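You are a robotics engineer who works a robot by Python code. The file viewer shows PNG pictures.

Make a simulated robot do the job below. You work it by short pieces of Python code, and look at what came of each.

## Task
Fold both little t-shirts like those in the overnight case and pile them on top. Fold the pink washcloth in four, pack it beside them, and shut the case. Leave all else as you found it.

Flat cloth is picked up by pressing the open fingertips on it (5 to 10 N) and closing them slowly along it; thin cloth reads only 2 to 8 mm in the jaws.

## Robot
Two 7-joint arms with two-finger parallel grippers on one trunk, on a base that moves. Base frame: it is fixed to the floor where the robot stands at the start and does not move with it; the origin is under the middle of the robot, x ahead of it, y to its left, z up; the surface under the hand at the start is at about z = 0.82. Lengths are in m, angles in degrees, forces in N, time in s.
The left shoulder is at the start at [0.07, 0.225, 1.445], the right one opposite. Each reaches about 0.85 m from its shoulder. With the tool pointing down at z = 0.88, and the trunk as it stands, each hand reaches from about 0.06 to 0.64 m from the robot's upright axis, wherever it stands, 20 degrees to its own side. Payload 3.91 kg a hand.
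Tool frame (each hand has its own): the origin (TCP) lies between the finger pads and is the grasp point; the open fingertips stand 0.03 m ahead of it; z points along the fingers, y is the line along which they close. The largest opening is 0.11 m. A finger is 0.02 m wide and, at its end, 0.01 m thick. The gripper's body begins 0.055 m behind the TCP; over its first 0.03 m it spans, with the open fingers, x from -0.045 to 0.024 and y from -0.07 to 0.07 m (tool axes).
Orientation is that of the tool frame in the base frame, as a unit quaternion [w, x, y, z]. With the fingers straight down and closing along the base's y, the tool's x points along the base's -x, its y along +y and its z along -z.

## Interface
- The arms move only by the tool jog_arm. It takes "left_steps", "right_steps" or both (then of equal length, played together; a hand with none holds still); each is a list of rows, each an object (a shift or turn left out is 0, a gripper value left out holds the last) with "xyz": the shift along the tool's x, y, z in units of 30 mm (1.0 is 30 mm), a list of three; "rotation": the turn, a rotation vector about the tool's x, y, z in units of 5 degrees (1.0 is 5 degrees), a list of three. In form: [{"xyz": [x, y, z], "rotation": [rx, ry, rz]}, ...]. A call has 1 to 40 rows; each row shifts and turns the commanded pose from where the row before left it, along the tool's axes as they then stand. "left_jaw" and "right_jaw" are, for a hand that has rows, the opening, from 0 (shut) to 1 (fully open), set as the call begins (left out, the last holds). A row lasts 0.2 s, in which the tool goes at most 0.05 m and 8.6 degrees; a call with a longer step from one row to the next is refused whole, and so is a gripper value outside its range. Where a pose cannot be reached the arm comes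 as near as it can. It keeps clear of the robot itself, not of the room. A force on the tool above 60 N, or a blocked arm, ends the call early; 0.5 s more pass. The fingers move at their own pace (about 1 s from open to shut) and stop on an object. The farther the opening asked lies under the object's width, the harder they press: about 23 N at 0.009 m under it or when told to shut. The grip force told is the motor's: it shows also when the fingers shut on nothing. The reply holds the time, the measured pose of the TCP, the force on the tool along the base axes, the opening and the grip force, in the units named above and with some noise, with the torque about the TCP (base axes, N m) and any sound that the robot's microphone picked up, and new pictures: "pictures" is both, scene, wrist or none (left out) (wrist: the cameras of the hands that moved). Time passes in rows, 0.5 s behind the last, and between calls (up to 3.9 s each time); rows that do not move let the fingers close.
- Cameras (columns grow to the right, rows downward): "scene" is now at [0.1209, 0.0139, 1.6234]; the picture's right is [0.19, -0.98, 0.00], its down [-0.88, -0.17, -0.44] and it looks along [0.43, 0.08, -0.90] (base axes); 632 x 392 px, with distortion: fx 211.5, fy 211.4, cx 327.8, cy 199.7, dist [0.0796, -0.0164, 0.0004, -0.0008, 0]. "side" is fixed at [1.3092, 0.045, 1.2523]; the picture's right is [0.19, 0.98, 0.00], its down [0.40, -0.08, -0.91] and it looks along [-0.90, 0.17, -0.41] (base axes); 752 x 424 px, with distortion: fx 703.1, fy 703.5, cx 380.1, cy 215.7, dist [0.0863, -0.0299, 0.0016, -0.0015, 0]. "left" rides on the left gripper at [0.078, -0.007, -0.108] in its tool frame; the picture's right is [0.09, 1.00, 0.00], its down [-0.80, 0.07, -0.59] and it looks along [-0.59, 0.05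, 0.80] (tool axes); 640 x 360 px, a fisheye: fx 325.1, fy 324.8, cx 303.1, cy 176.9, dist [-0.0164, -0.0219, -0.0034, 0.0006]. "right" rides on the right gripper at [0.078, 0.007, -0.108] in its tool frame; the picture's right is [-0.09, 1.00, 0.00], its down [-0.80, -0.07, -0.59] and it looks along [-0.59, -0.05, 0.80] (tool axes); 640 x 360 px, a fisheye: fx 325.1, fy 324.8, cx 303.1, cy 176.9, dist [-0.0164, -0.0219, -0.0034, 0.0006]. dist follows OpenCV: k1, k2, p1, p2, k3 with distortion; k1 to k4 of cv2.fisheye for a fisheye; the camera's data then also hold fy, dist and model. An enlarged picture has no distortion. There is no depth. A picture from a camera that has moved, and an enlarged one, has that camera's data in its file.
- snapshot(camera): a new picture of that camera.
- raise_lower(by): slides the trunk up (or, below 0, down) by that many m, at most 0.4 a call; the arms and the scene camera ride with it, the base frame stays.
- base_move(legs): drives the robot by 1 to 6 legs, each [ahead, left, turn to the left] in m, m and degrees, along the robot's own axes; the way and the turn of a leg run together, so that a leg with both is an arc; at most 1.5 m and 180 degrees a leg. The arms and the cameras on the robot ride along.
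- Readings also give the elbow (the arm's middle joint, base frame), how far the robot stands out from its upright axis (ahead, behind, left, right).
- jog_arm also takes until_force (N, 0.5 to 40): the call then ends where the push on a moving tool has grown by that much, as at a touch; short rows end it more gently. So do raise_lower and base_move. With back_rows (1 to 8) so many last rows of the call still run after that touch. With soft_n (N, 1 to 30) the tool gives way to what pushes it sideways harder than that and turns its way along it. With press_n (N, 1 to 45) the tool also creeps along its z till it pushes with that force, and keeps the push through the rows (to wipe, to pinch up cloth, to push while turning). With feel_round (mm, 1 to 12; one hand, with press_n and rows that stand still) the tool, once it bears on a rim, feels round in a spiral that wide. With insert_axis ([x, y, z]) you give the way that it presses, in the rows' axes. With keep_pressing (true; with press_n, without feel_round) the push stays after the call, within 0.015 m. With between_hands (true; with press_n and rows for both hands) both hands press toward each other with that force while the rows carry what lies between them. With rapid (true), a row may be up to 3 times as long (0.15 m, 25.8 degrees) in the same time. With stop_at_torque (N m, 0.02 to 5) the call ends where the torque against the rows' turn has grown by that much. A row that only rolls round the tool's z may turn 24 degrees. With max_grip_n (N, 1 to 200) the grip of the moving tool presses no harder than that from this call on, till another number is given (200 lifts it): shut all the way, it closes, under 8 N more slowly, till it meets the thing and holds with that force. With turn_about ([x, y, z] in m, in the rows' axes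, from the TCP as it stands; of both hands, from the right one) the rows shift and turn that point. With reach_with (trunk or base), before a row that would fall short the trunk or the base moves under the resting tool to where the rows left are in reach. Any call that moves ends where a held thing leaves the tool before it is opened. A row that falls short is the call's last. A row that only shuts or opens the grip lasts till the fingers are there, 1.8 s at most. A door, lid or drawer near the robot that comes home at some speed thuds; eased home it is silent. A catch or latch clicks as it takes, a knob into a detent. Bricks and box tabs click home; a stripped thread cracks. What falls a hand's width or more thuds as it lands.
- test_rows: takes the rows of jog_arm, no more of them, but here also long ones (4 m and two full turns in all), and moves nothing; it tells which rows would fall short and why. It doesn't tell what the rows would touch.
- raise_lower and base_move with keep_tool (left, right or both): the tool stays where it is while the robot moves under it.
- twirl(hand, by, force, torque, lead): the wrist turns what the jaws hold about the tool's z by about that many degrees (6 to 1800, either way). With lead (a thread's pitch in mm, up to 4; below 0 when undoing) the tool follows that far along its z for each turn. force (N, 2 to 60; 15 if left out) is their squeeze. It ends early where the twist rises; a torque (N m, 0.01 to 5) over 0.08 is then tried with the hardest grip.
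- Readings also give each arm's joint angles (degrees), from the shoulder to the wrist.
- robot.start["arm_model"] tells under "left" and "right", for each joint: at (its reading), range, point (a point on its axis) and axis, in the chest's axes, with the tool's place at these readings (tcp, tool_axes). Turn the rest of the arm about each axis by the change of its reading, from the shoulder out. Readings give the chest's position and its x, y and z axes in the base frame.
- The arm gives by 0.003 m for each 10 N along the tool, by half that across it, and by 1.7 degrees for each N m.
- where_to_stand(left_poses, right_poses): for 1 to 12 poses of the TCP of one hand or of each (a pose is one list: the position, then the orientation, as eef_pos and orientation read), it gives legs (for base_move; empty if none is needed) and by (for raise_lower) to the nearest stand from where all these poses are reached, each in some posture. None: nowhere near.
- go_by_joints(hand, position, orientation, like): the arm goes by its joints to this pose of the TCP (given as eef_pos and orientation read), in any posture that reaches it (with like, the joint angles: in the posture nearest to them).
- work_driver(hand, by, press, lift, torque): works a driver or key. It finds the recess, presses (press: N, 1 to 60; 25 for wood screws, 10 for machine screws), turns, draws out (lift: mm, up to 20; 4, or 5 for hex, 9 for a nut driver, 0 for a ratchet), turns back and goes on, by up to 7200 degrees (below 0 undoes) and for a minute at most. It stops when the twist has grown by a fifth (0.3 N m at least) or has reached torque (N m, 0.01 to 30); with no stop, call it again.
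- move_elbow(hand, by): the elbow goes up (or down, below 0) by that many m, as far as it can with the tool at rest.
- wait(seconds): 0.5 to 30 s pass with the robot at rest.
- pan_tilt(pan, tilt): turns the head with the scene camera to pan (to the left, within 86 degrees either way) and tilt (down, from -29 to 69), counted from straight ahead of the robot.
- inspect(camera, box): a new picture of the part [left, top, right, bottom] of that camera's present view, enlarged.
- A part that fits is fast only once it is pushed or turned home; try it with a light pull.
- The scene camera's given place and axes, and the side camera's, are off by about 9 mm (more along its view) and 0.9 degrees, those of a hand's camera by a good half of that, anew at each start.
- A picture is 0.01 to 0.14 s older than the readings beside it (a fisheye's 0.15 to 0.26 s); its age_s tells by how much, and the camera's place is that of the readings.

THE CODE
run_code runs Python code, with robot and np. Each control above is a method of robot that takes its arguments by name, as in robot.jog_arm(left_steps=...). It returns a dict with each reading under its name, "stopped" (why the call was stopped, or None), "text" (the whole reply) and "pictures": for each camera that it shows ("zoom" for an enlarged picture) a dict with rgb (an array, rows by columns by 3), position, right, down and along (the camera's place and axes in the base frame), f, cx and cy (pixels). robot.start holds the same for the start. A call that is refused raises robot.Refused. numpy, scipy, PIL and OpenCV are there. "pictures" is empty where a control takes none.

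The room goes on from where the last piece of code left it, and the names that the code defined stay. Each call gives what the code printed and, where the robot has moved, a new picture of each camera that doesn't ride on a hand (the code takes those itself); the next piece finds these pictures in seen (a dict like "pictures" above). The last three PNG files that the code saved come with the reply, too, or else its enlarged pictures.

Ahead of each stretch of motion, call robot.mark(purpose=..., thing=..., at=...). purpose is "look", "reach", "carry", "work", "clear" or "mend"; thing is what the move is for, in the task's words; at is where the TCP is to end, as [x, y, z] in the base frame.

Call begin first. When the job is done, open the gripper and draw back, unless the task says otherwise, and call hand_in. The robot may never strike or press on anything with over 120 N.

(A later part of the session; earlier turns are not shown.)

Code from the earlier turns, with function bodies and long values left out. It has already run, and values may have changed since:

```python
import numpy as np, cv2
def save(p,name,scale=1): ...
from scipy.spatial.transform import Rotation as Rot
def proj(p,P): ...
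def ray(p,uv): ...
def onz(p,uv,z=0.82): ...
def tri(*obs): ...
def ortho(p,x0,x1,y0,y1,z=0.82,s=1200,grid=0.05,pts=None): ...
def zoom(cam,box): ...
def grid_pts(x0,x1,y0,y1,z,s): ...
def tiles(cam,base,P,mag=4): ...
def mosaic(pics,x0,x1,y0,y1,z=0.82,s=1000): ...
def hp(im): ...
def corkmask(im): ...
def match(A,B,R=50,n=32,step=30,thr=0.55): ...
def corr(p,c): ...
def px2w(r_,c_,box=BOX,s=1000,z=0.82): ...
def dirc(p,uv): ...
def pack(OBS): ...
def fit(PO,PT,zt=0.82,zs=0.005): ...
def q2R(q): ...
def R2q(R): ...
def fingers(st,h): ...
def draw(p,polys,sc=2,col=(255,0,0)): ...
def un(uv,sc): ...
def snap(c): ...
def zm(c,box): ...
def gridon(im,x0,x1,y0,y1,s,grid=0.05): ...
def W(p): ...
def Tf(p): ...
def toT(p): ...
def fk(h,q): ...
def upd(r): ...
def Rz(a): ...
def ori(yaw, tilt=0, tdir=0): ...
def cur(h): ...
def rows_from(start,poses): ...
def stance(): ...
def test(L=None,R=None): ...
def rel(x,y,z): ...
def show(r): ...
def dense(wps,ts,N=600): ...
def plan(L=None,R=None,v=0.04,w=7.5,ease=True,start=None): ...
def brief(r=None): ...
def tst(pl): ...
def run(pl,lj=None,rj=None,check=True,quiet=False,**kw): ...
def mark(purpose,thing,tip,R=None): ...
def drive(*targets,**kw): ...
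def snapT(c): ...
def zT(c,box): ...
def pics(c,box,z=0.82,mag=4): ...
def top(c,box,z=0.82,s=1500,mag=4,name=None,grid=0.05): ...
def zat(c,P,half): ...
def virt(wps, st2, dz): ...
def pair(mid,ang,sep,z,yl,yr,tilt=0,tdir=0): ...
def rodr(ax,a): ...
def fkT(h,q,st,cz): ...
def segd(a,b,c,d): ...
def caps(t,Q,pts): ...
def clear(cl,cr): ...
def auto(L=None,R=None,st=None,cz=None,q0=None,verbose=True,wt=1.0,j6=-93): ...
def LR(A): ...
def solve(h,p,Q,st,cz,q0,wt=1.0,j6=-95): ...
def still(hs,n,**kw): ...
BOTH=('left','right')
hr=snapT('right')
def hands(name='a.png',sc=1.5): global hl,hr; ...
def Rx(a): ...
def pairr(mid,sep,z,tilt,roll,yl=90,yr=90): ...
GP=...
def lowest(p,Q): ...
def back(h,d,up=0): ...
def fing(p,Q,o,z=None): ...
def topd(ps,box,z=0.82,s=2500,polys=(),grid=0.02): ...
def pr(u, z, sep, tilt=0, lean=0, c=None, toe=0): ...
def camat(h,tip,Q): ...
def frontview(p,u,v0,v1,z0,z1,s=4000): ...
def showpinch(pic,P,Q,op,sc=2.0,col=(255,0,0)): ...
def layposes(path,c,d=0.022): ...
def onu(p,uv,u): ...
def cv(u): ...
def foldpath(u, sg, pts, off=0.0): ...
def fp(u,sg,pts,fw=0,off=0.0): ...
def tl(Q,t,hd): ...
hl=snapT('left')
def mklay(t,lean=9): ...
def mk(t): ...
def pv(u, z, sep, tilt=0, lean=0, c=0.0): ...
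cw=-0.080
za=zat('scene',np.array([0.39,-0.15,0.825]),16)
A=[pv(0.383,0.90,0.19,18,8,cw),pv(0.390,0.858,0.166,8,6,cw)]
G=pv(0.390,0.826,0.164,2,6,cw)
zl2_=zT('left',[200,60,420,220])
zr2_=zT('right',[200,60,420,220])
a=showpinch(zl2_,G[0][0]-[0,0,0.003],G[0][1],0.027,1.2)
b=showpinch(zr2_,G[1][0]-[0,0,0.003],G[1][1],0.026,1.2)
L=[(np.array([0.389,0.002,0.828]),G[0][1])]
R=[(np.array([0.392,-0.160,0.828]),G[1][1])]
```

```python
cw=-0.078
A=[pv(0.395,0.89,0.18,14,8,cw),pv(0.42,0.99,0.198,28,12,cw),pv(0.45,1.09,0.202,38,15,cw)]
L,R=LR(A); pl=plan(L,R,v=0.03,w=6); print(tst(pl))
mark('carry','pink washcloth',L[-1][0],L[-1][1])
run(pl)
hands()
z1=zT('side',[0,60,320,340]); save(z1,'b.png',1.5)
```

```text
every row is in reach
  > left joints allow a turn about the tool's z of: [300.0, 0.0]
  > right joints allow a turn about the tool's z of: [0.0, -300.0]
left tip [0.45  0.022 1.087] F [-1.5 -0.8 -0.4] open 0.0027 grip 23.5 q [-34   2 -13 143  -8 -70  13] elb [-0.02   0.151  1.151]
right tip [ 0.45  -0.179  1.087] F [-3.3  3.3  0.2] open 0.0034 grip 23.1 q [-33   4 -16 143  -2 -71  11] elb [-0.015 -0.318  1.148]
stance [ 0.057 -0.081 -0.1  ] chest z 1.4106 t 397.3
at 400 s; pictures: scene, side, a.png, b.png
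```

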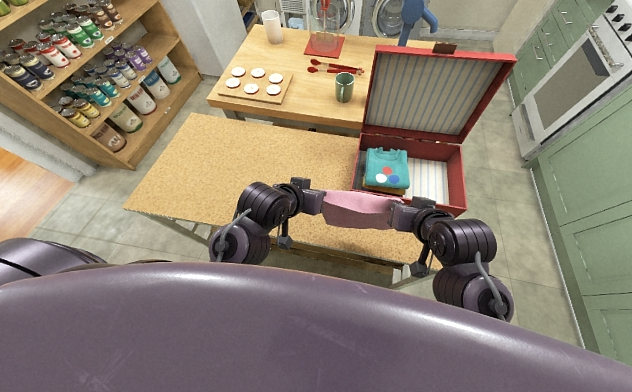

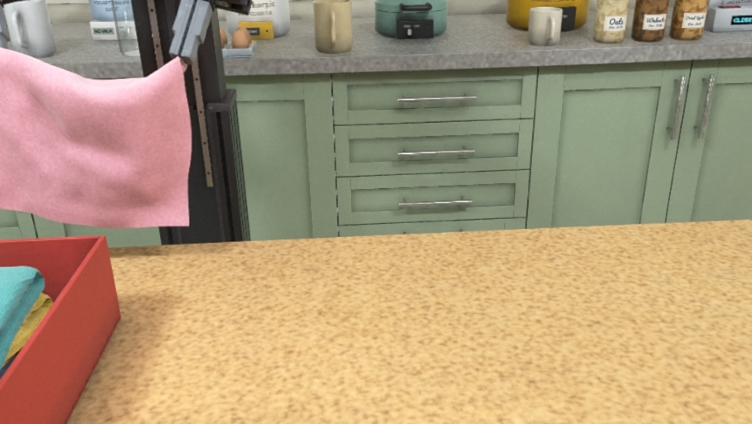

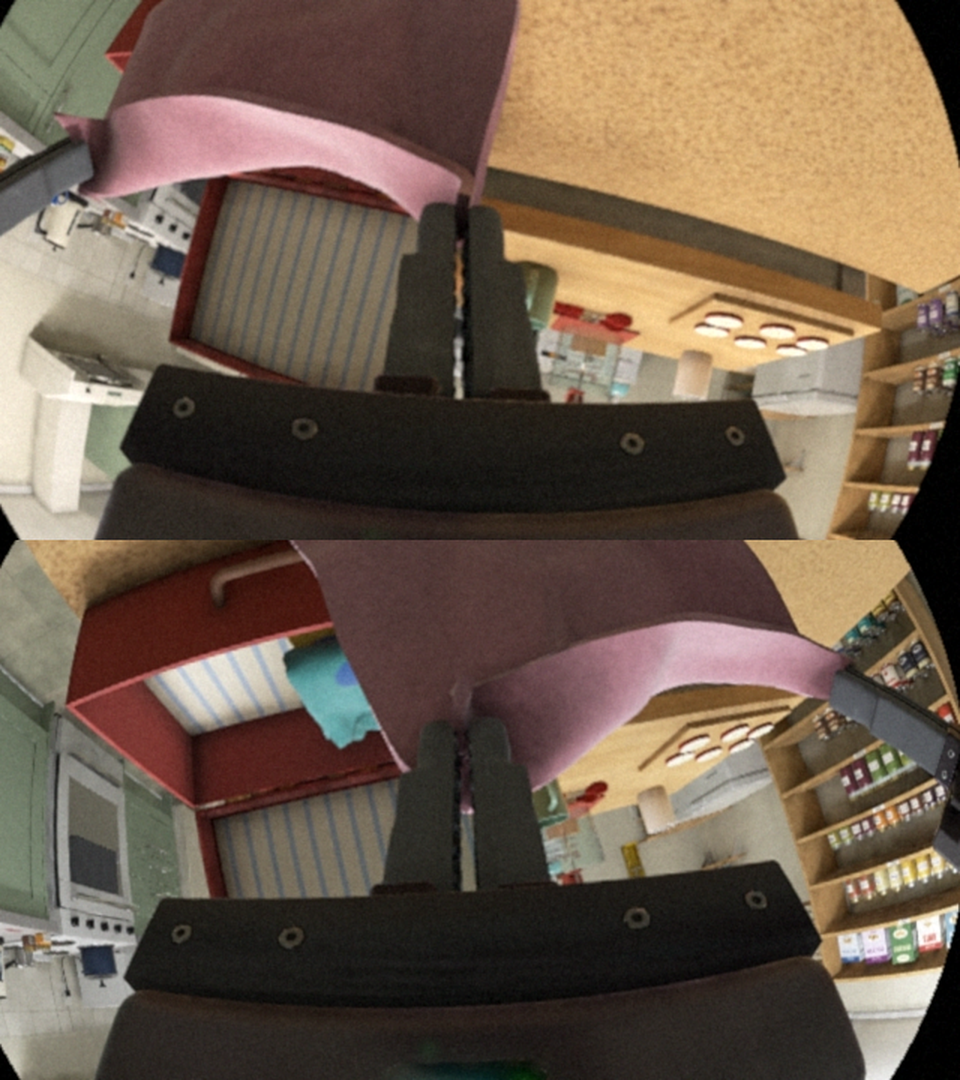

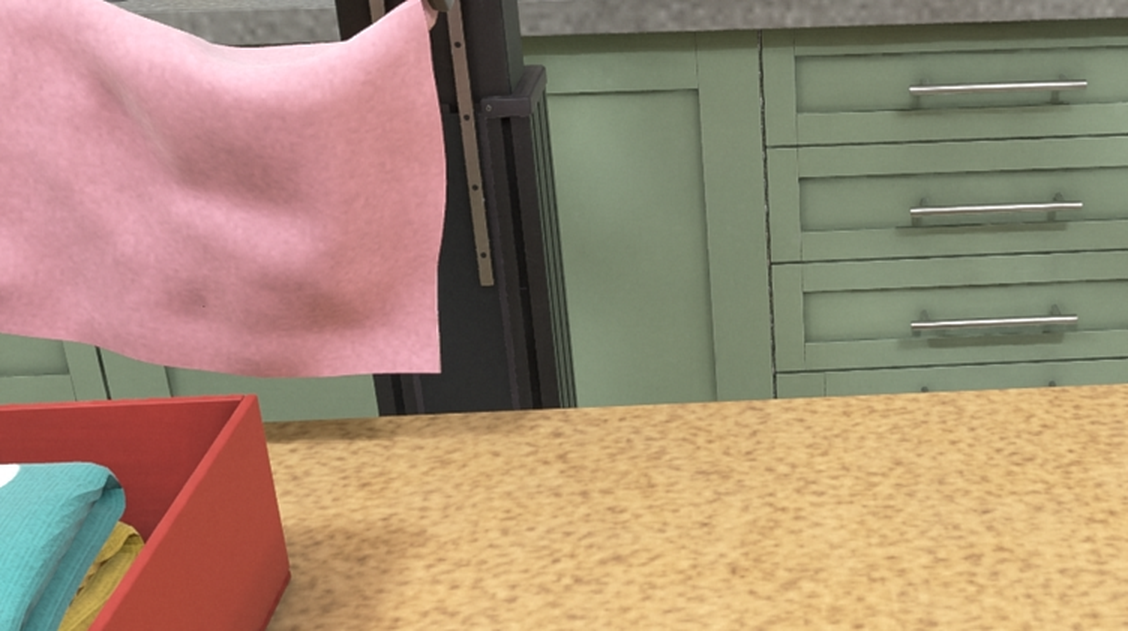

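```python
cw=0.22
mark('carry','pink washcloth',np.array([0.47,cw,1.06]),ori(0,30))
drive((0.07,cw-0.003,0))
for t in (26,30,34):
    L,R=LR([pv(0.475,1.062,0.214,t,18,cw)]); pl=plan(L,R,v=0.015,w=4); x=tst(pl); print(t,x[:120])
    if 'every row is in reach' in x: break
run(pl)
hands()
z1=zT('side',[200,30,520,300]); save(z1,'b.png',1.4)
z2=zat('scene',np.array([0.49,cw,0.95]),62); save(z2,'c.png',1.6)
```

```text
left tip [0.463 0.316 1.088] F [-0.8  0.4 -1. ] open 0.0027 grip 23.6 q [-33   3 -13 143 -11 -70  17] elb [-0.004  0.453  1.149]
right tip [0.464 0.115 1.087] F [-2.3  4.5  1.1] open 0.0034 grip 22.9 q [-32   5 -15 143  -7 -71  16] elb [ 0.    -0.027  1.147]
stance [ 0.074  0.222 -0.4  ] chest z 1.4104 t 404.3
26 every row is in reach
  > left joints allow a turn about the tool's z of: [310.0, -50.0]
  > right joints allow a turn about the tool's z of: [40.0, -310.0]
left tip [0.475 0.331 1.062] F [-2.2 -0.9  0.2] open 0.0027 grip 23.1 q [ 21  54 -38 133 -69 -42 130] elb [0.228 0.68  1.244]
right tip [0.475 0.116 1.062] F [-2.5  3.4  1.4] open 0.0034 grip 22.5 q [ 28  54 -46 133 -69 -42 133] elb [ 0.244 -0.241  1.253]
stance [ 0.073  0.217 -0.1  ] chest z 1.4105 t 412.3
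at 413 s; pictures: scene, side, a.png, b.png, c.png
```

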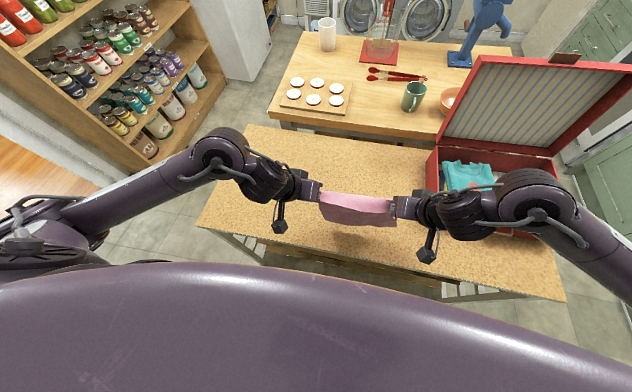

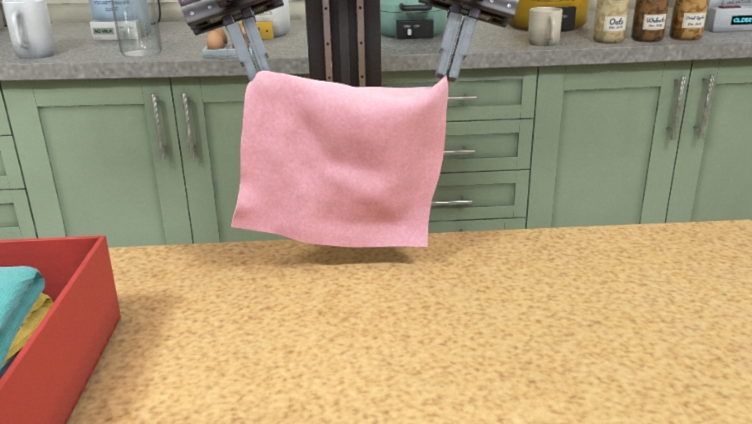

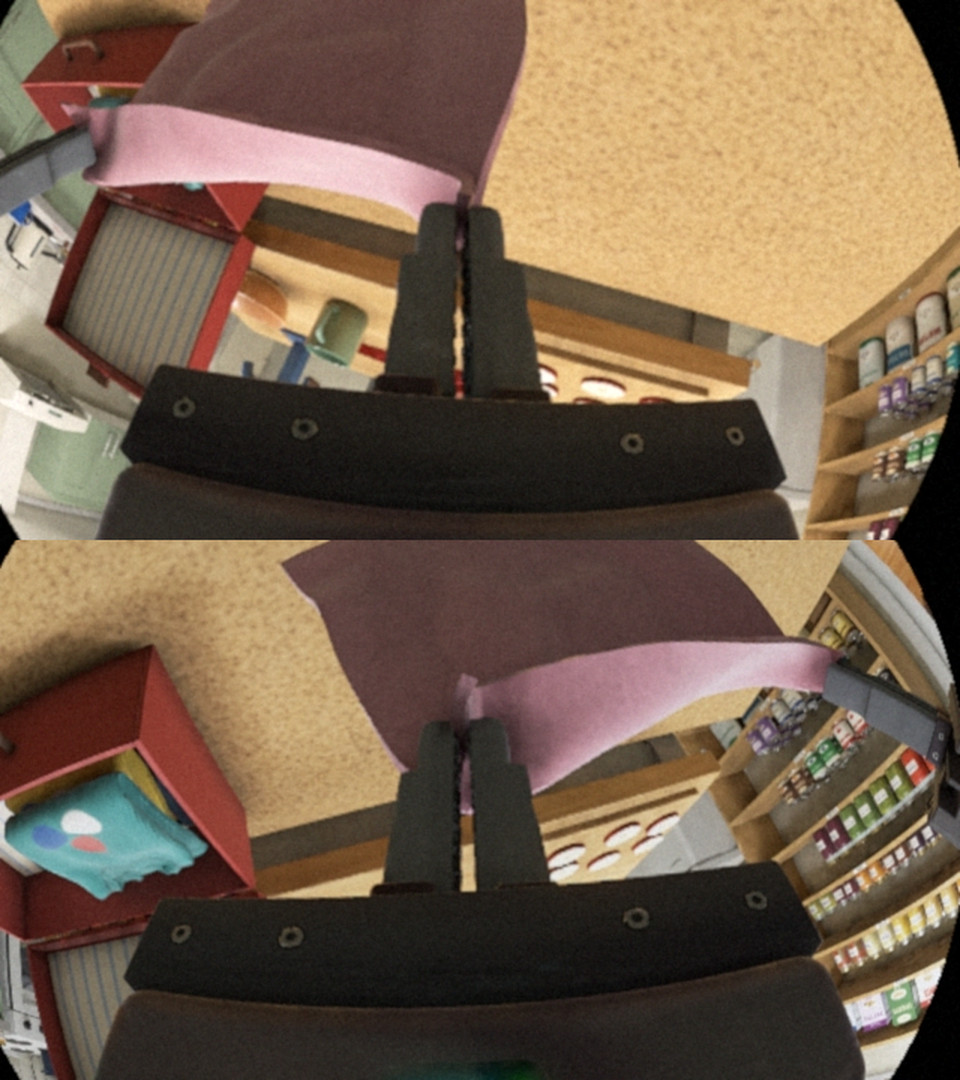

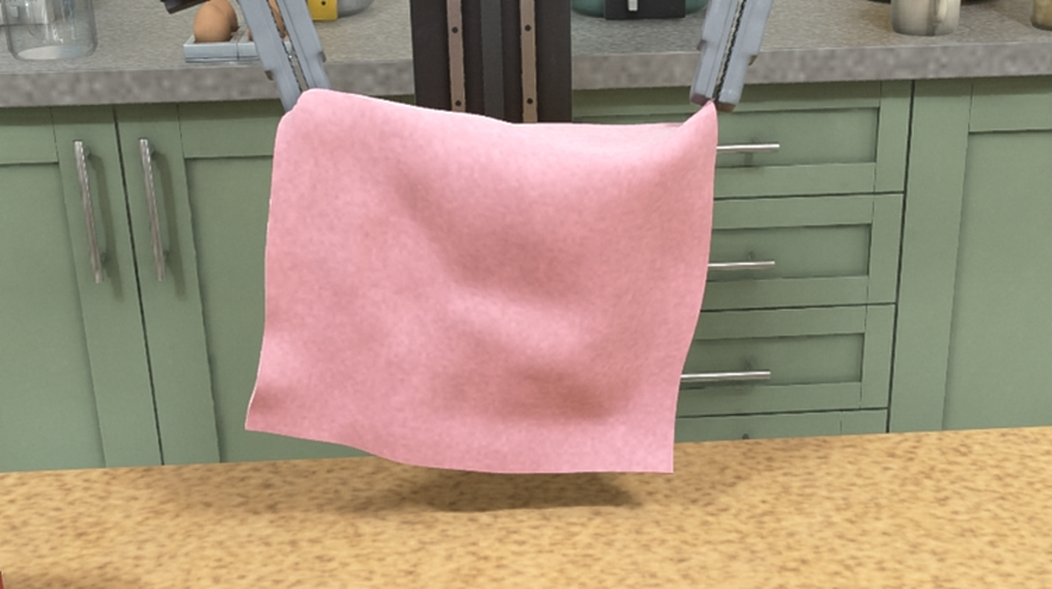

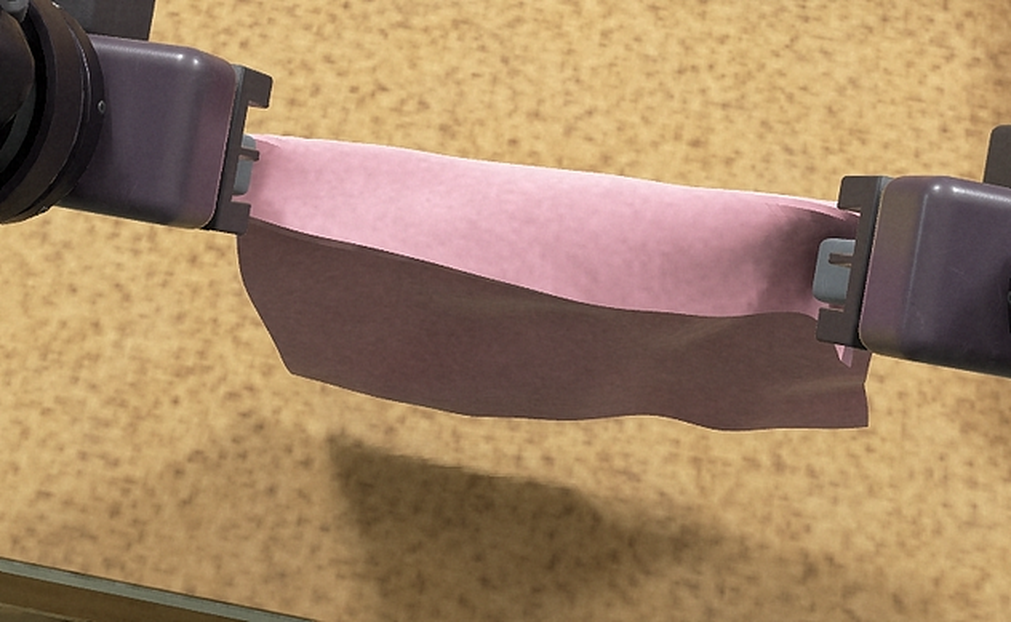

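```python
bl=tri((z1,un((672,472),1.4)),(z2,un((291,372),1.6))); br=tri((z1,un((246,429),1.4)),(z2,un((867,426),1.6)))
print(bl,br,np.linalg.norm(bl[0]-br[0]))
print(tri((z1,un((500,472),1.4)),(z2,un((520,418),1.6))))
print('right top corner',tri((hl,un((62,107),1.5)),(hr,un((466,678-540),1.5))))
print('left top corner',tri((hl,un((465,185),1.5)),(hr,un((840,650-540),1.5))))
```

```text
(array([0.487, 0.31 , 0.849]), [0.002, 0.002]) (array([0.494, 0.064, 0.892]), [0.0007, 0.0007]) 0.2497127118374744
(array([0.484, 0.206, 0.853]), [0.0004, 0.0004])
right top corner (array([0.445, 0.114, 1.062]), [0.0012, 0.0012])
left top corner (array([0.458, 0.332, 1.058]), [0.0004, 0.0004])
at 413 s; pictures: none, as the robot has not moved
```

```python
def wp(u,z,tilt,lean,dzr,sep=0.214,c=0.223,dur=0.0):
    a,b=pv(u,z,sep,tilt,lean,c); return a,(b[0]+np.array([dur,0,-dzr]),b[1])
A=[wp(0.478,1.042,24,16,0.026),wp(0.51,1.027,20,14,0.026),wp(0.555,0.997,15,12,0.024),wp(0.595,0.958,10,10,0.022),wp(0.615,0.927,6,10,0.018)]
L,R=LR(A); pl=plan(L,R,v=0.018,w=4); print(tst(pl))
mark('work','pink washcloth',L[-1][0],L[-1][1])
run(pl)
hands()
z1=zT('side',[200,130,520,340]); save(z1,'b.png',1.4)
ps,im=top('scene',(0.42,0.74,0.04,0.40),z=0.823,s=2400,name='c.png')
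```

```text
every row is in reach
  > left joints allow a turn about the tool's z of: [330.0, -140.0]
  > right joints allow a turn about the tool's z of: [150.0, -330.0]
left tip [0.616 0.328 0.927] F [-1.1  0.3  2.4] open 0.0027 grip 22.6 q [ 48  27 -60  72 -72 -31 115] elb [0.357 0.567 1.237]
right tip [0.616 0.116 0.909] F [-2.2  1.1  2. ] open 0.0034 grip 23.4 q [ 45  24 -54  68 -71 -35 109] elb [ 0.348 -0.112  1.219]
stance [ 0.073  0.217 -0.1  ] chest z 1.4109 t 417.1
at 417 s; pictures: scene, side, a.png, b.png, c.png
```

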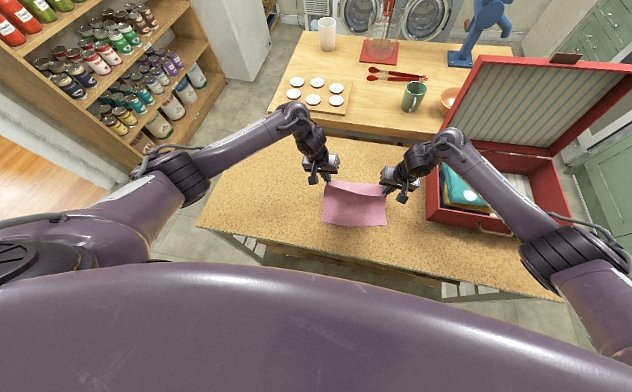

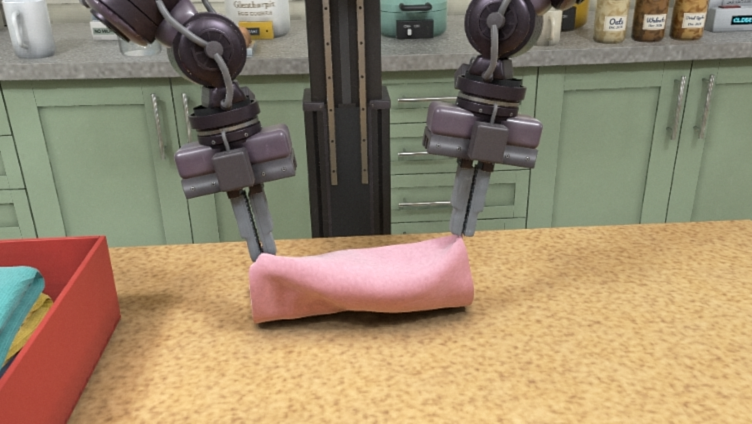

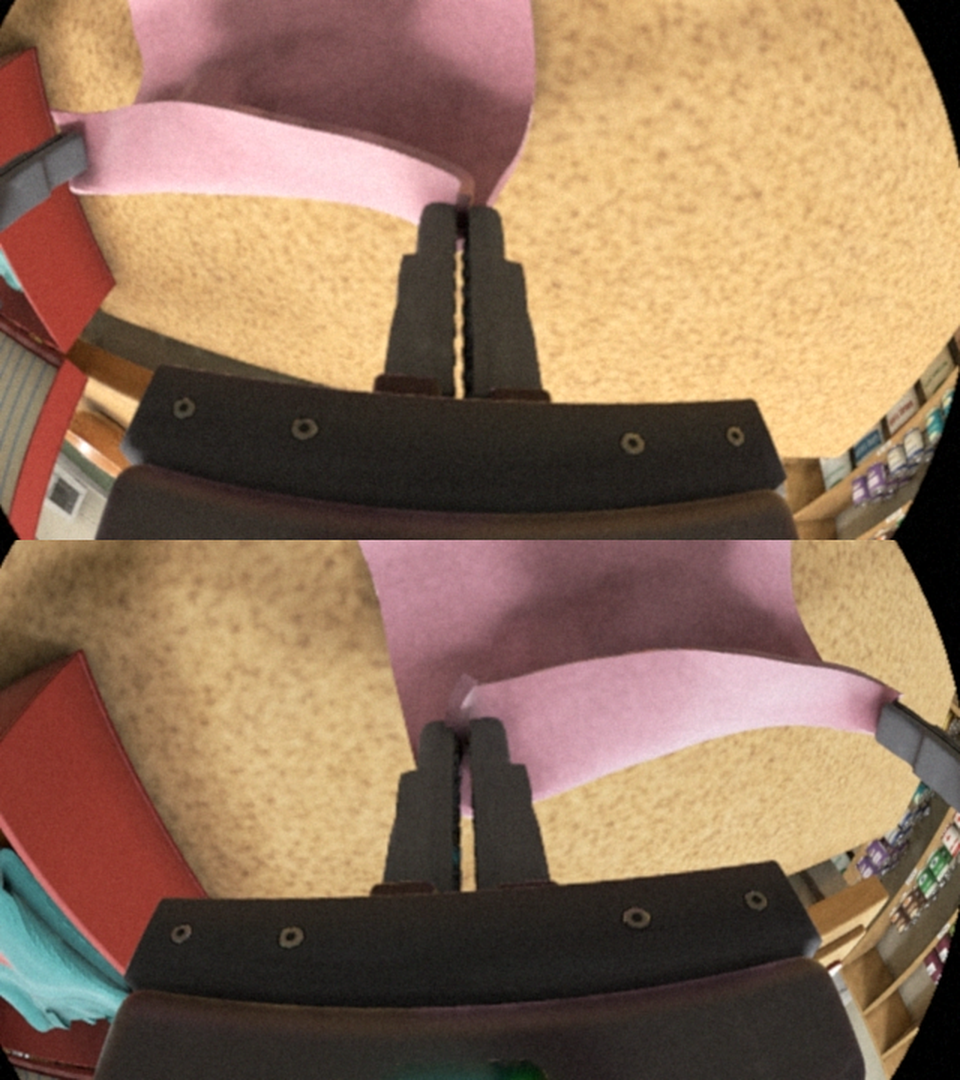

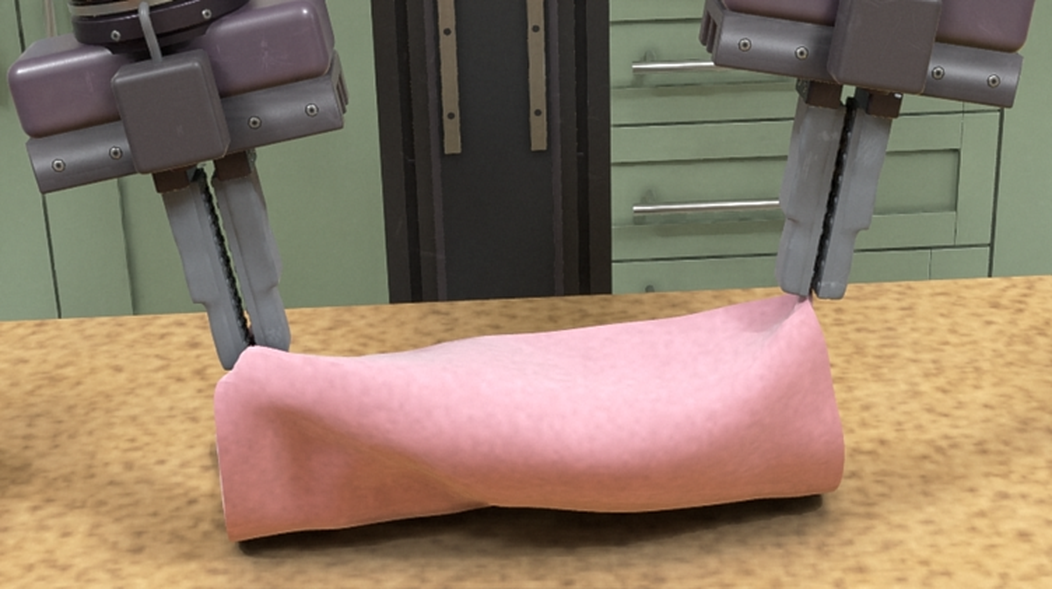

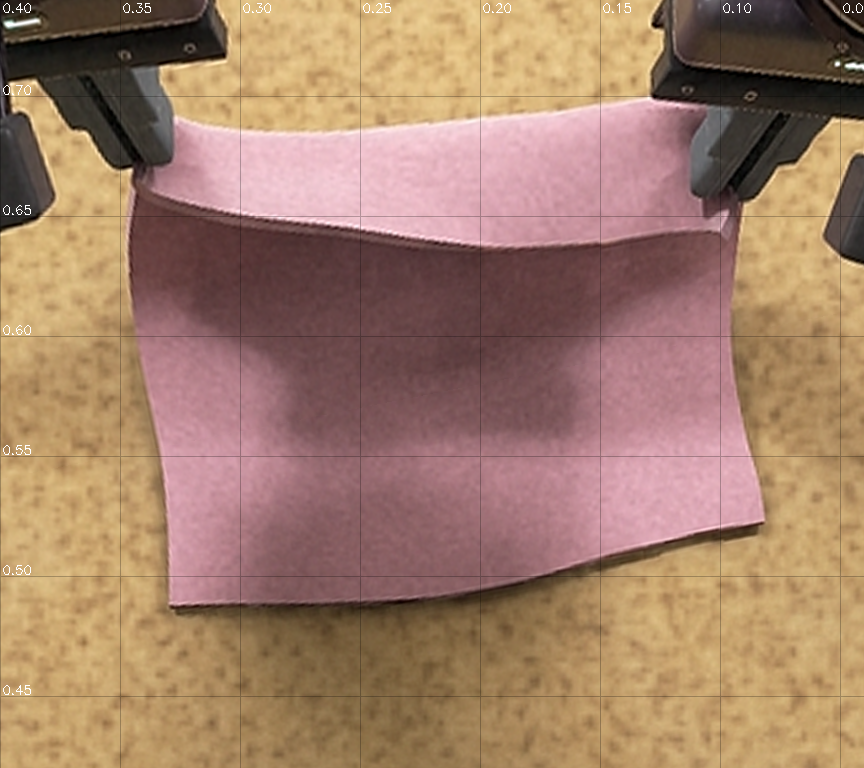

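```python
def Qw(s,tilt,lean,yaw): return Rz(yaw)@Rot.from_euler('y',-tilt,degrees=True).as_matrix()@Rx(-s*lean)@ori(0)
L=[(np.array([0.572,0.326,0.903]),Qw(1,6,8,3)),(np.array([0.527,0.322,0.868]),Qw(1,5,6,6)),(np.array([0.507,0.320,0.842]),Qw(1,3,4,7))]
R=[(np.array([0.589,0.114,0.89]),Qw(-1,6,8,3)),(np.array([0.559,0.111,0.863]),Qw(-1,5,6,6)),(np.array([0.546,0.110,0.842]),Qw(-1,3,4,7))]
pl=plan(L,R,v=0.018,w=4); print(tst(pl))
mark('work','pink washcloth',L[-1][0],L[-1][1])
run(pl)
hands()
z1=zT('side',[200,130,520,340]); save(z1,'b.png',1.4)
ps,im=top('scene',(0.42,0.74,0.04,0.40),z=0.826,s=2400,name='c.png')
```

```text
every row is in reach
  > left joints allow a turn about the tool's z of: [340.0, -180.0]
  > right joints allow a turn about the tool's z of: [190.0, -330.0]
left tip [0.507 0.32  0.842] F [-0.1  1.1  1.4] open 0.0027 grip 23.1 q [ 36  28 -66  80 -66 -42 128] elb [0.314 0.57  1.196]
right tip [0.545 0.109 0.842] F [0.4 1.1 2.7] open 0.0034 grip 23.0 q [ 38  25 -61  71 -66 -40 105] elb [ 0.322 -0.116  1.196]
stance [ 0.073  0.217 -0.1  ] chest z 1.4102 t 419.3
at 419 s; pictures: scene, side, a.png, b.png, c.png
```

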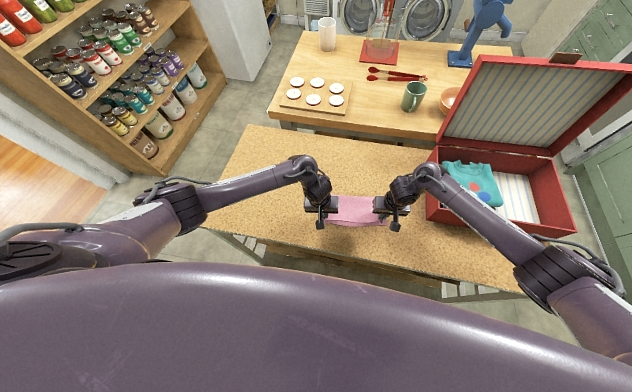

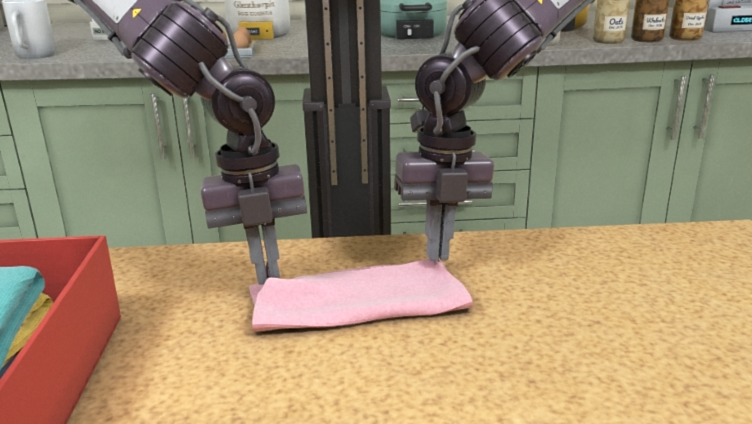

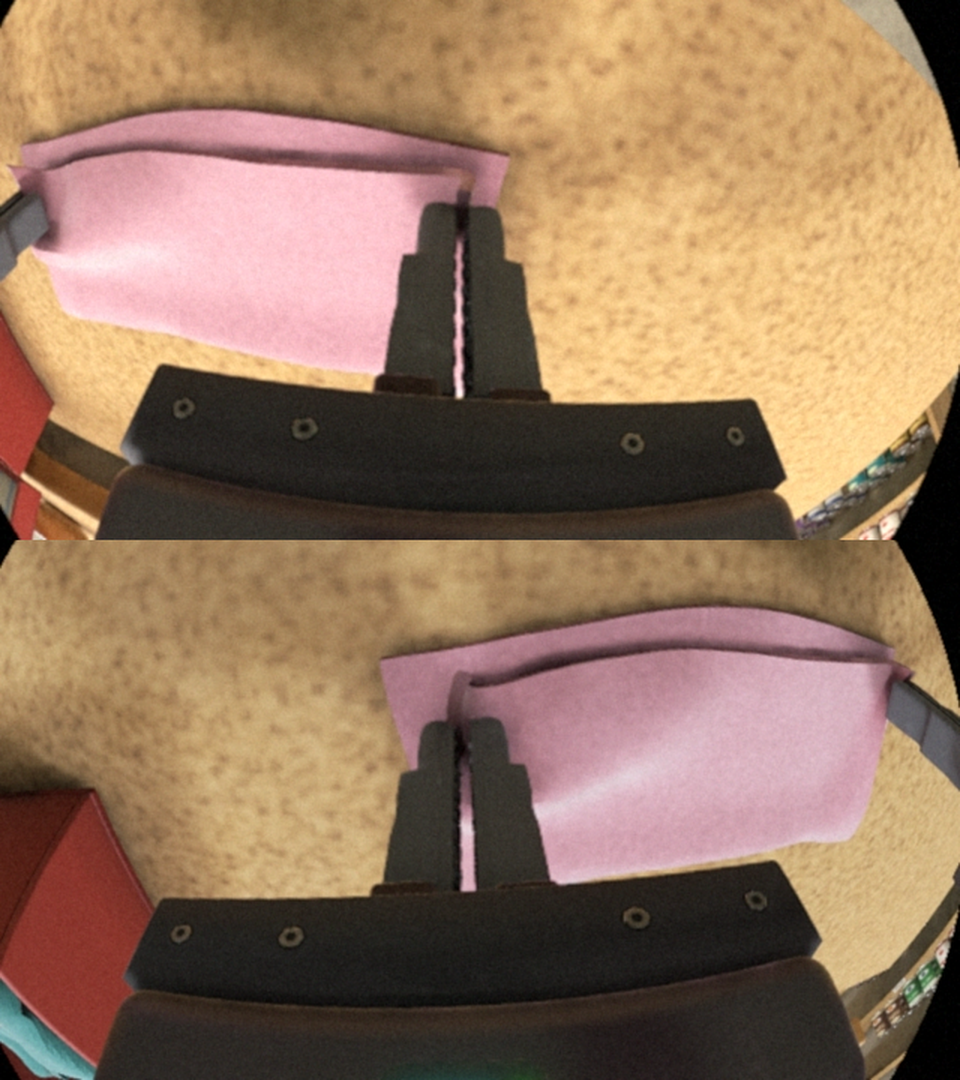

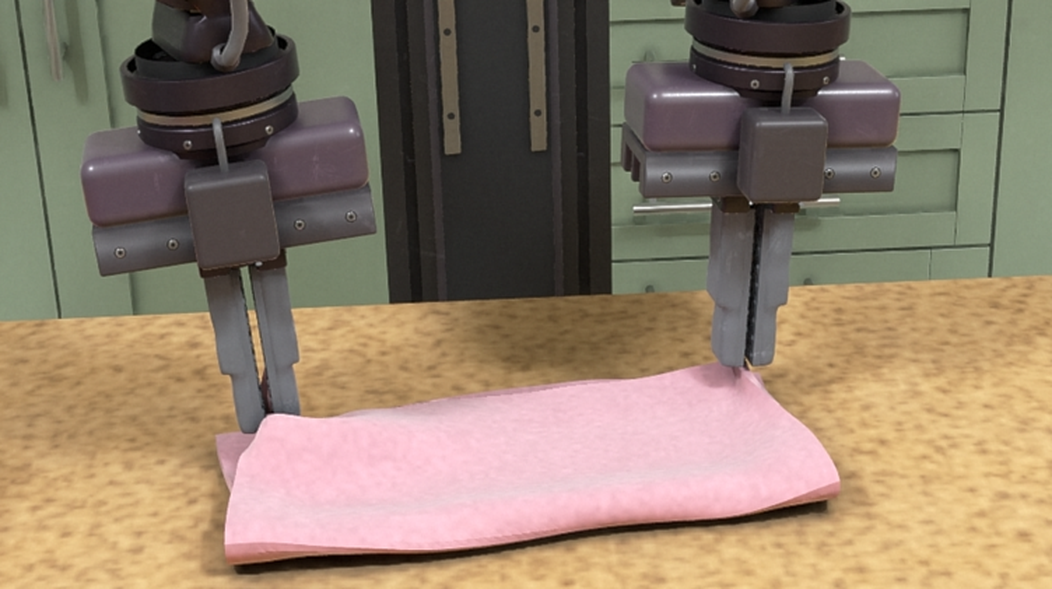

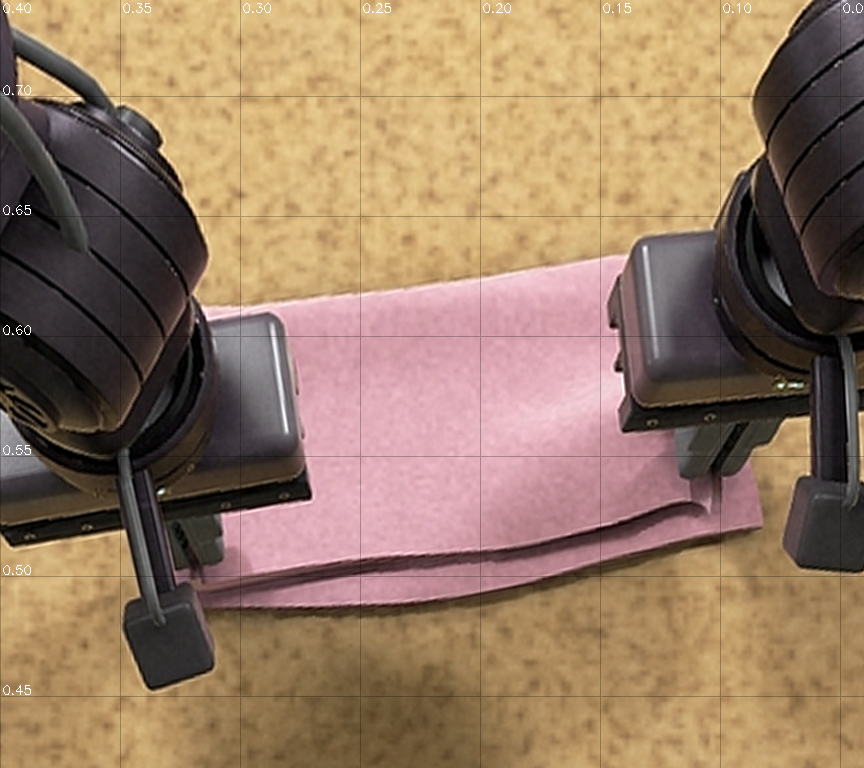

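```python
L=[(np.array([0.501,0.3195,0.834]),Qw(1,2,4,7))]; R=[(np.array([0.539,0.109,0.835]),Qw(-1,2,4,7))]
run(plan(L,R,v=0.006,w=4),quiet=True)
mark('clear','pink washcloth',np.array([0.53,0.36,0.90]),ori(7))
still(BOTH,2,left_jaw=0.25,right_jaw=0.35)
L=[(np.array([0.502,0.325,0.86]),Qw(1,4,4,7)),(np.array([0.535,0.345,0.90]),Qw(1,8,2,7))]
R=[(np.array([0.54,0.10,0.865]),Qw(-1,4,4,7)),(np.array([0.53,0.04,0.93]),Qw(-1,15,6,7))]
pl=plan(L,R,v=0.025,w=5); print(tst(pl)); run(pl)
hands()
z1=zT('side',[220,220,500,360]); save(z1,'b.png',1.4)
ps,im=top('scene',(0.42,0.74,0.04,0.40),z=0.827,s=2400,name='c.png')
```

```text
> left joints allow a turn about the tool's z of: [340.0, -180.0]
  > right joints allow a turn about the tool's z of: [190.0, -330.0]
left tip [0.5   0.319 0.834] F [0.1 1.1 2.1] open 0.0274 grip 0.1 q [ 36  28 -66  79 -65 -41 126] elb [0.312 0.568 1.194]
right tip [0.54  0.109 0.835] F [0.2 0.3 2.1] open 0.0384 grip 0.1 q [ 38  24 -61  69 -66 -40 105] elb [ 0.322 -0.112  1.194]
stance [ 0.073  0.217 -0.1  ] chest z 1.4102 t 421.3
every row is in reach
  > left joints allow a turn about the tool's z of: [340.0, -210.0]
  > right joints allow a turn about the tool's z of: [180.0, -300.0]
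left tip [0.536 0.345 0.901] F [-1.5  1.1  0.2] open 0.0274 grip 0.0 q [ 40  33 -62  88 -74 -45 133] elb [0.319 0.59  1.214]
right tip [0.53  0.039 0.93 ] F [-1.2  2.   0.5] open 0.0384 grip 0.0 q [ 31  48 -54 102 -64 -38 109] elb [ 0.261 -0.22   1.236]
stance [ 0.073  0.217 -0.1  ] chest z 1.4101 t 423.0
at 423 s; pictures: scene, side, a.png, b.png, c.png
```

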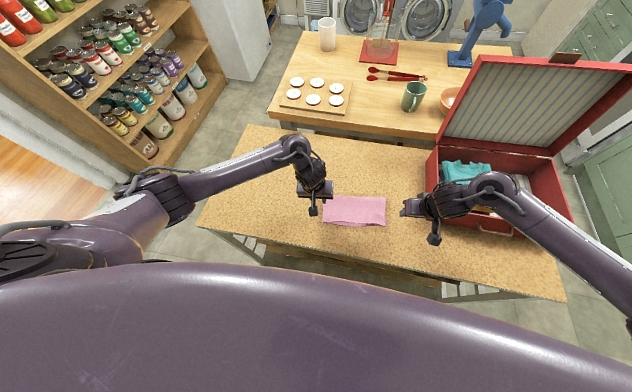

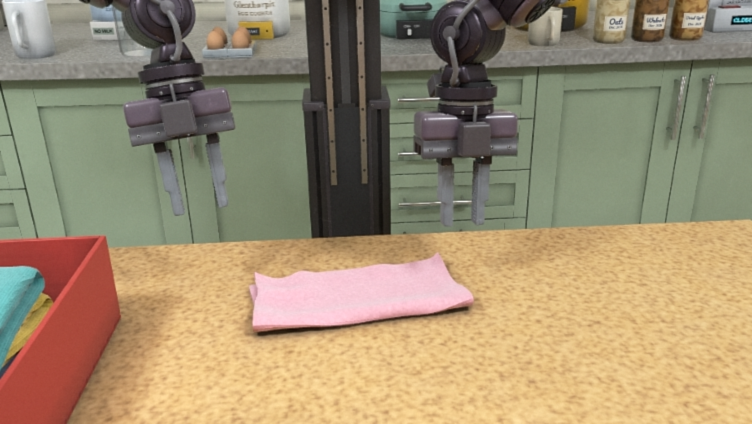

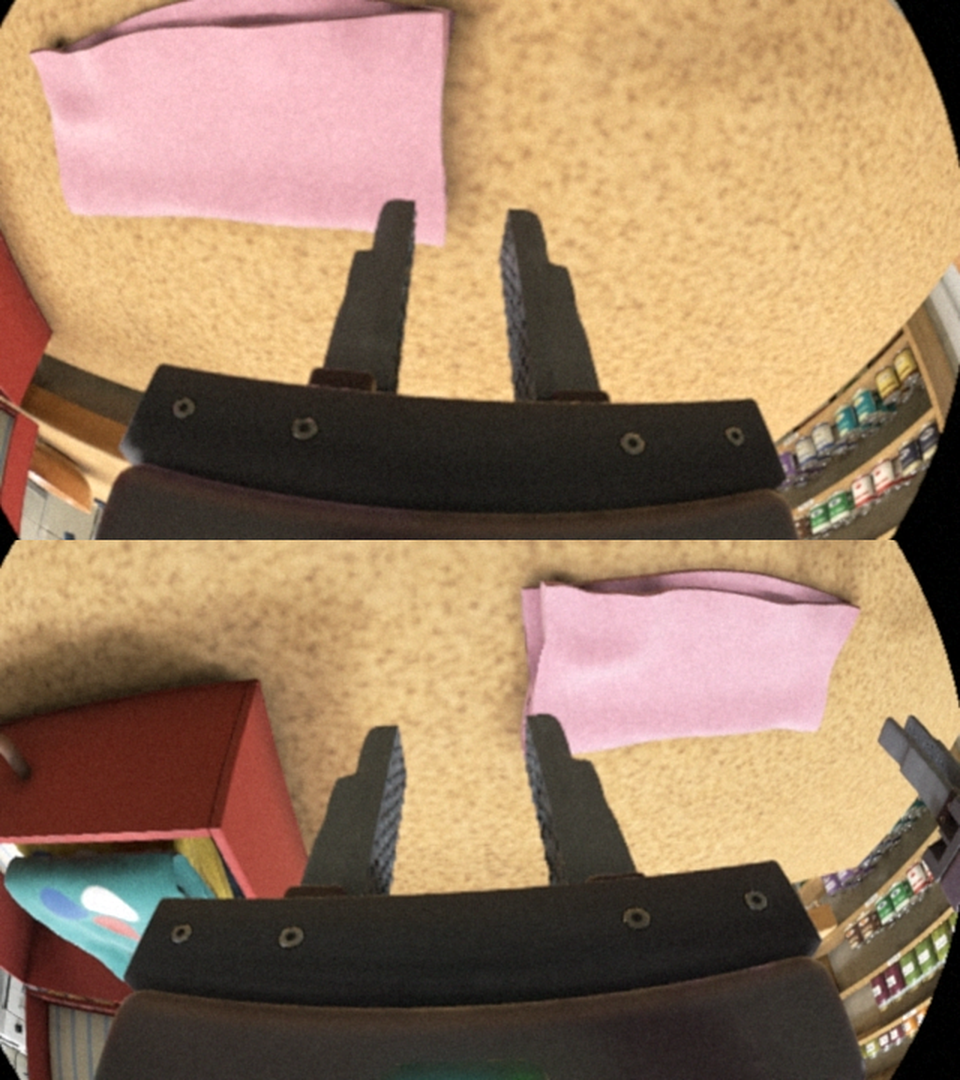

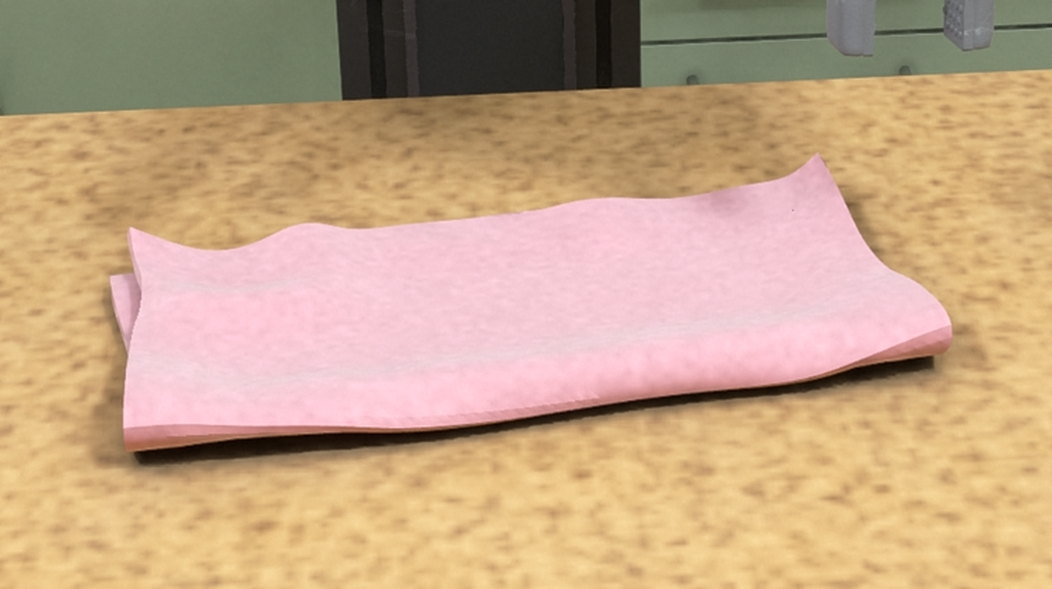

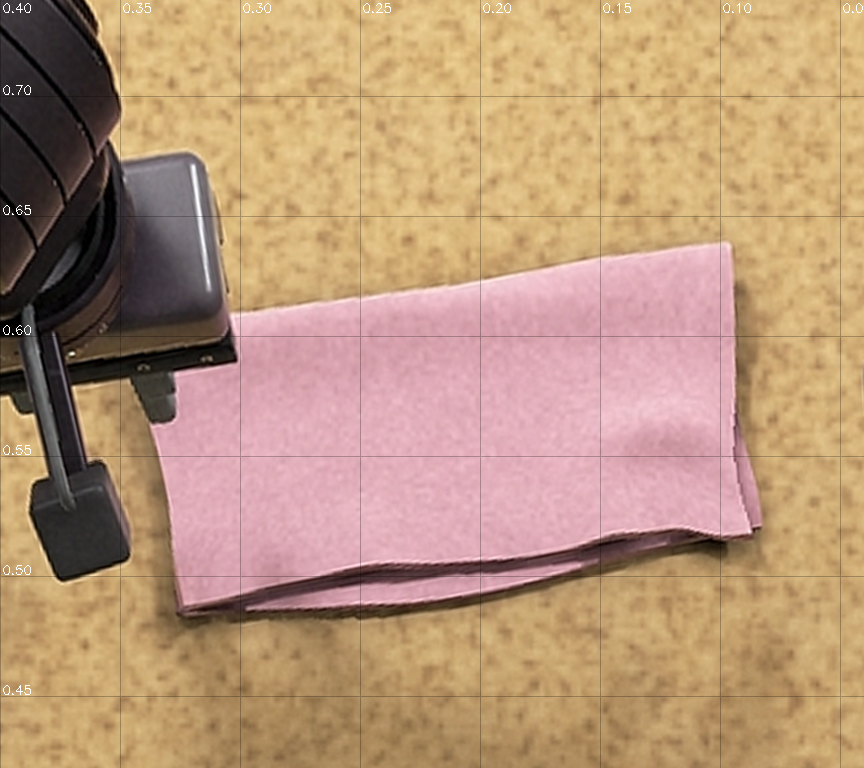

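```python
Cw=np.array([0.561,0.213]); ax=np.array([0.134,-0.991])
def fw(s,z,t): # s along the strip (right is positive); t>0 fingers point to the right
    p=Cw+ax*s; return (np.array([p[0],p[1],z]),Rz(7.7)@ori(0,t,-90))
pre=[fw(0.115,0.865,-5)]; G=[fw(0.108,0.830,-5)]
arc=[fw(0.095,0.86,0),fw(0.05,0.893,6),fw(-0.005,0.898,14),fw(-0.06,0.875,22),fw(-0.092,0.846,28)]
La=[(np.array([0.48,0.56,0.95]),ori(0,20,0))]
print(tst(plan(La,pre)))
print(tst(plan(La*7,pre+G+arc)))
mark('reach','pink washcloth',G[0][0],G[0][1])
run(plan(La,pre,v=0.035,w=6),rj=0.33)
zr2_=zT('right',[200,50,420,210])
save(showpinch(zr2_,G[0][0]-[0,0,0.005],G[0][1],0.036,1.3),'a.png',1)
```

```text
every row is in reach
right hand would fall short: row 13, 14, 15 (row 13: the arm would meet the robot's body; short by 0.026 m and 3.0 degrees; no clear posture reaches the last pose from here; it does with the base 0.141 m ahead and 0.141 to the left; with reach_with the robot looks for a place from which the rows are in reach)
  > left joints allow a turn about the tool's z of: [280.0, -60.0]
  > right joints allow a turn about the tool's z of: [190.0, -320.0]
left tip [0.479 0.56  0.95 ] F [-0.8 -0.6  0.6] open 0.0274 grip 0.0 q [ 24  81 -59 117 -40 -30 108] elb [0.18  0.738 1.358]
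right tip [0.575 0.101 0.866] F [-1.1 -0.   1.7] open 0.0353 grip 0.0 q [ 44  22 -59  62 -73 -35 103] elb [ 0.349 -0.101  1.213]
stance [ 0.073  0.217 -0.1  ] chest z 1.4103 t 425.2
at 425 s; pictures: scene, side, a.png
```

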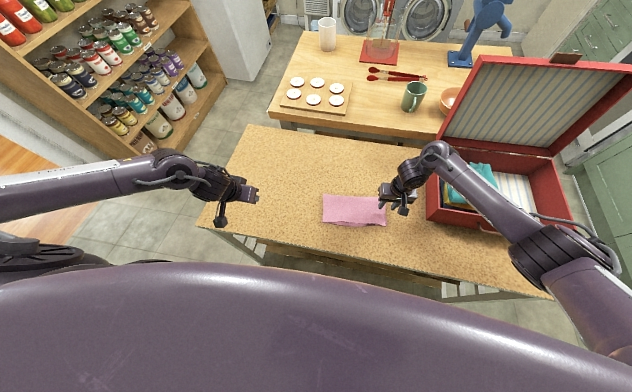

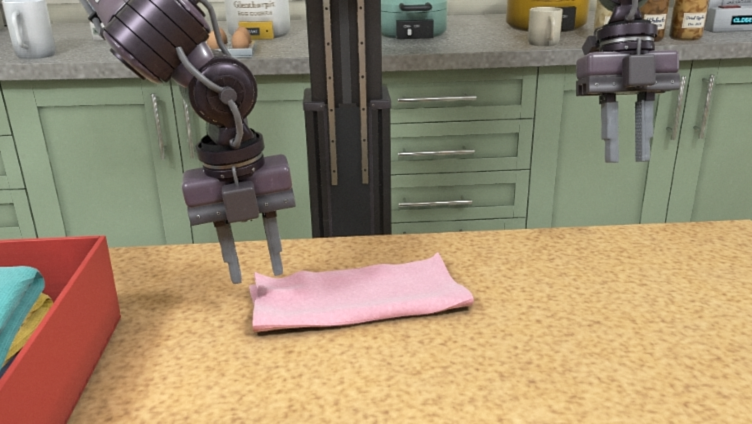

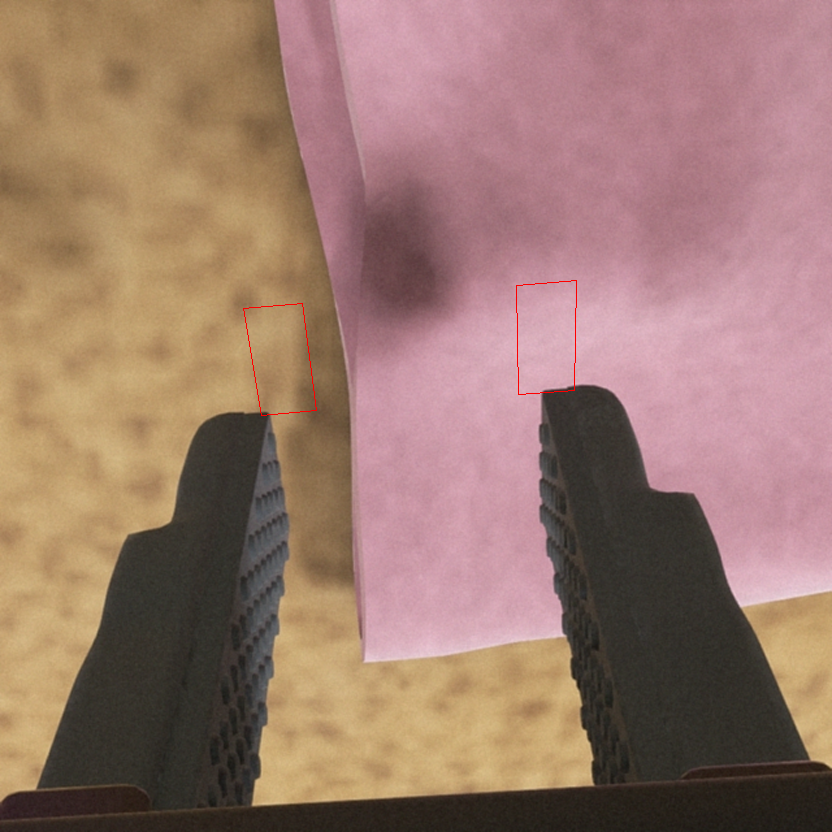

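```python
G=[fw(0.105,0.830,-4)]
def fwf(s,z,t,f): 
    p,Q=fw(s,z,t); return (p,tl(Q,f,7.7))
for te,f in ((20,0),(20,8),(14,0),(14,8),(8,0)):
    arc=[fwf(0.095,0.86,0,0),fwf(0.05,0.893,te*0.2,f*0.4),fwf(-0.005,0.898,te*0.5,f*0.8),fwf(-0.06,0.875,te*0.8,f),fwf(-0.092,0.846,te,f),fwf(-0.10,0.88,te*0.6,f)]
    print(te,f,tst(plan(None,G+arc,v=0.018))[:130])
```

```text
20 0 right hand would fall short: row 14, 15, 16, 17 (row 14: the arm would meet the robot's body; short by 0.006 m and 0.0 degrees; no
20 8 right hand would fall short: row 16, 17 (row 16: the arm would meet the robot's body; short by 0.018 m and 1.0 degrees; the last p
14 0 right hand would fall short: row 15, 16, 17 (row 15: the arm would meet the robot's body; short by 0.006 m and 0.0 degrees; the la
14 8 right hand would fall short: row 17 (row 17: the arm would meet the robot's body; short by 0.012 m and 1.0 degrees; another postur
8 0 right hand would fall short: row 17, 18 (row 17: the arm would meet the robot's body; short by 0.017 m and 1.0 degrees; the last p
at 425 s; pictures: scene, side
```

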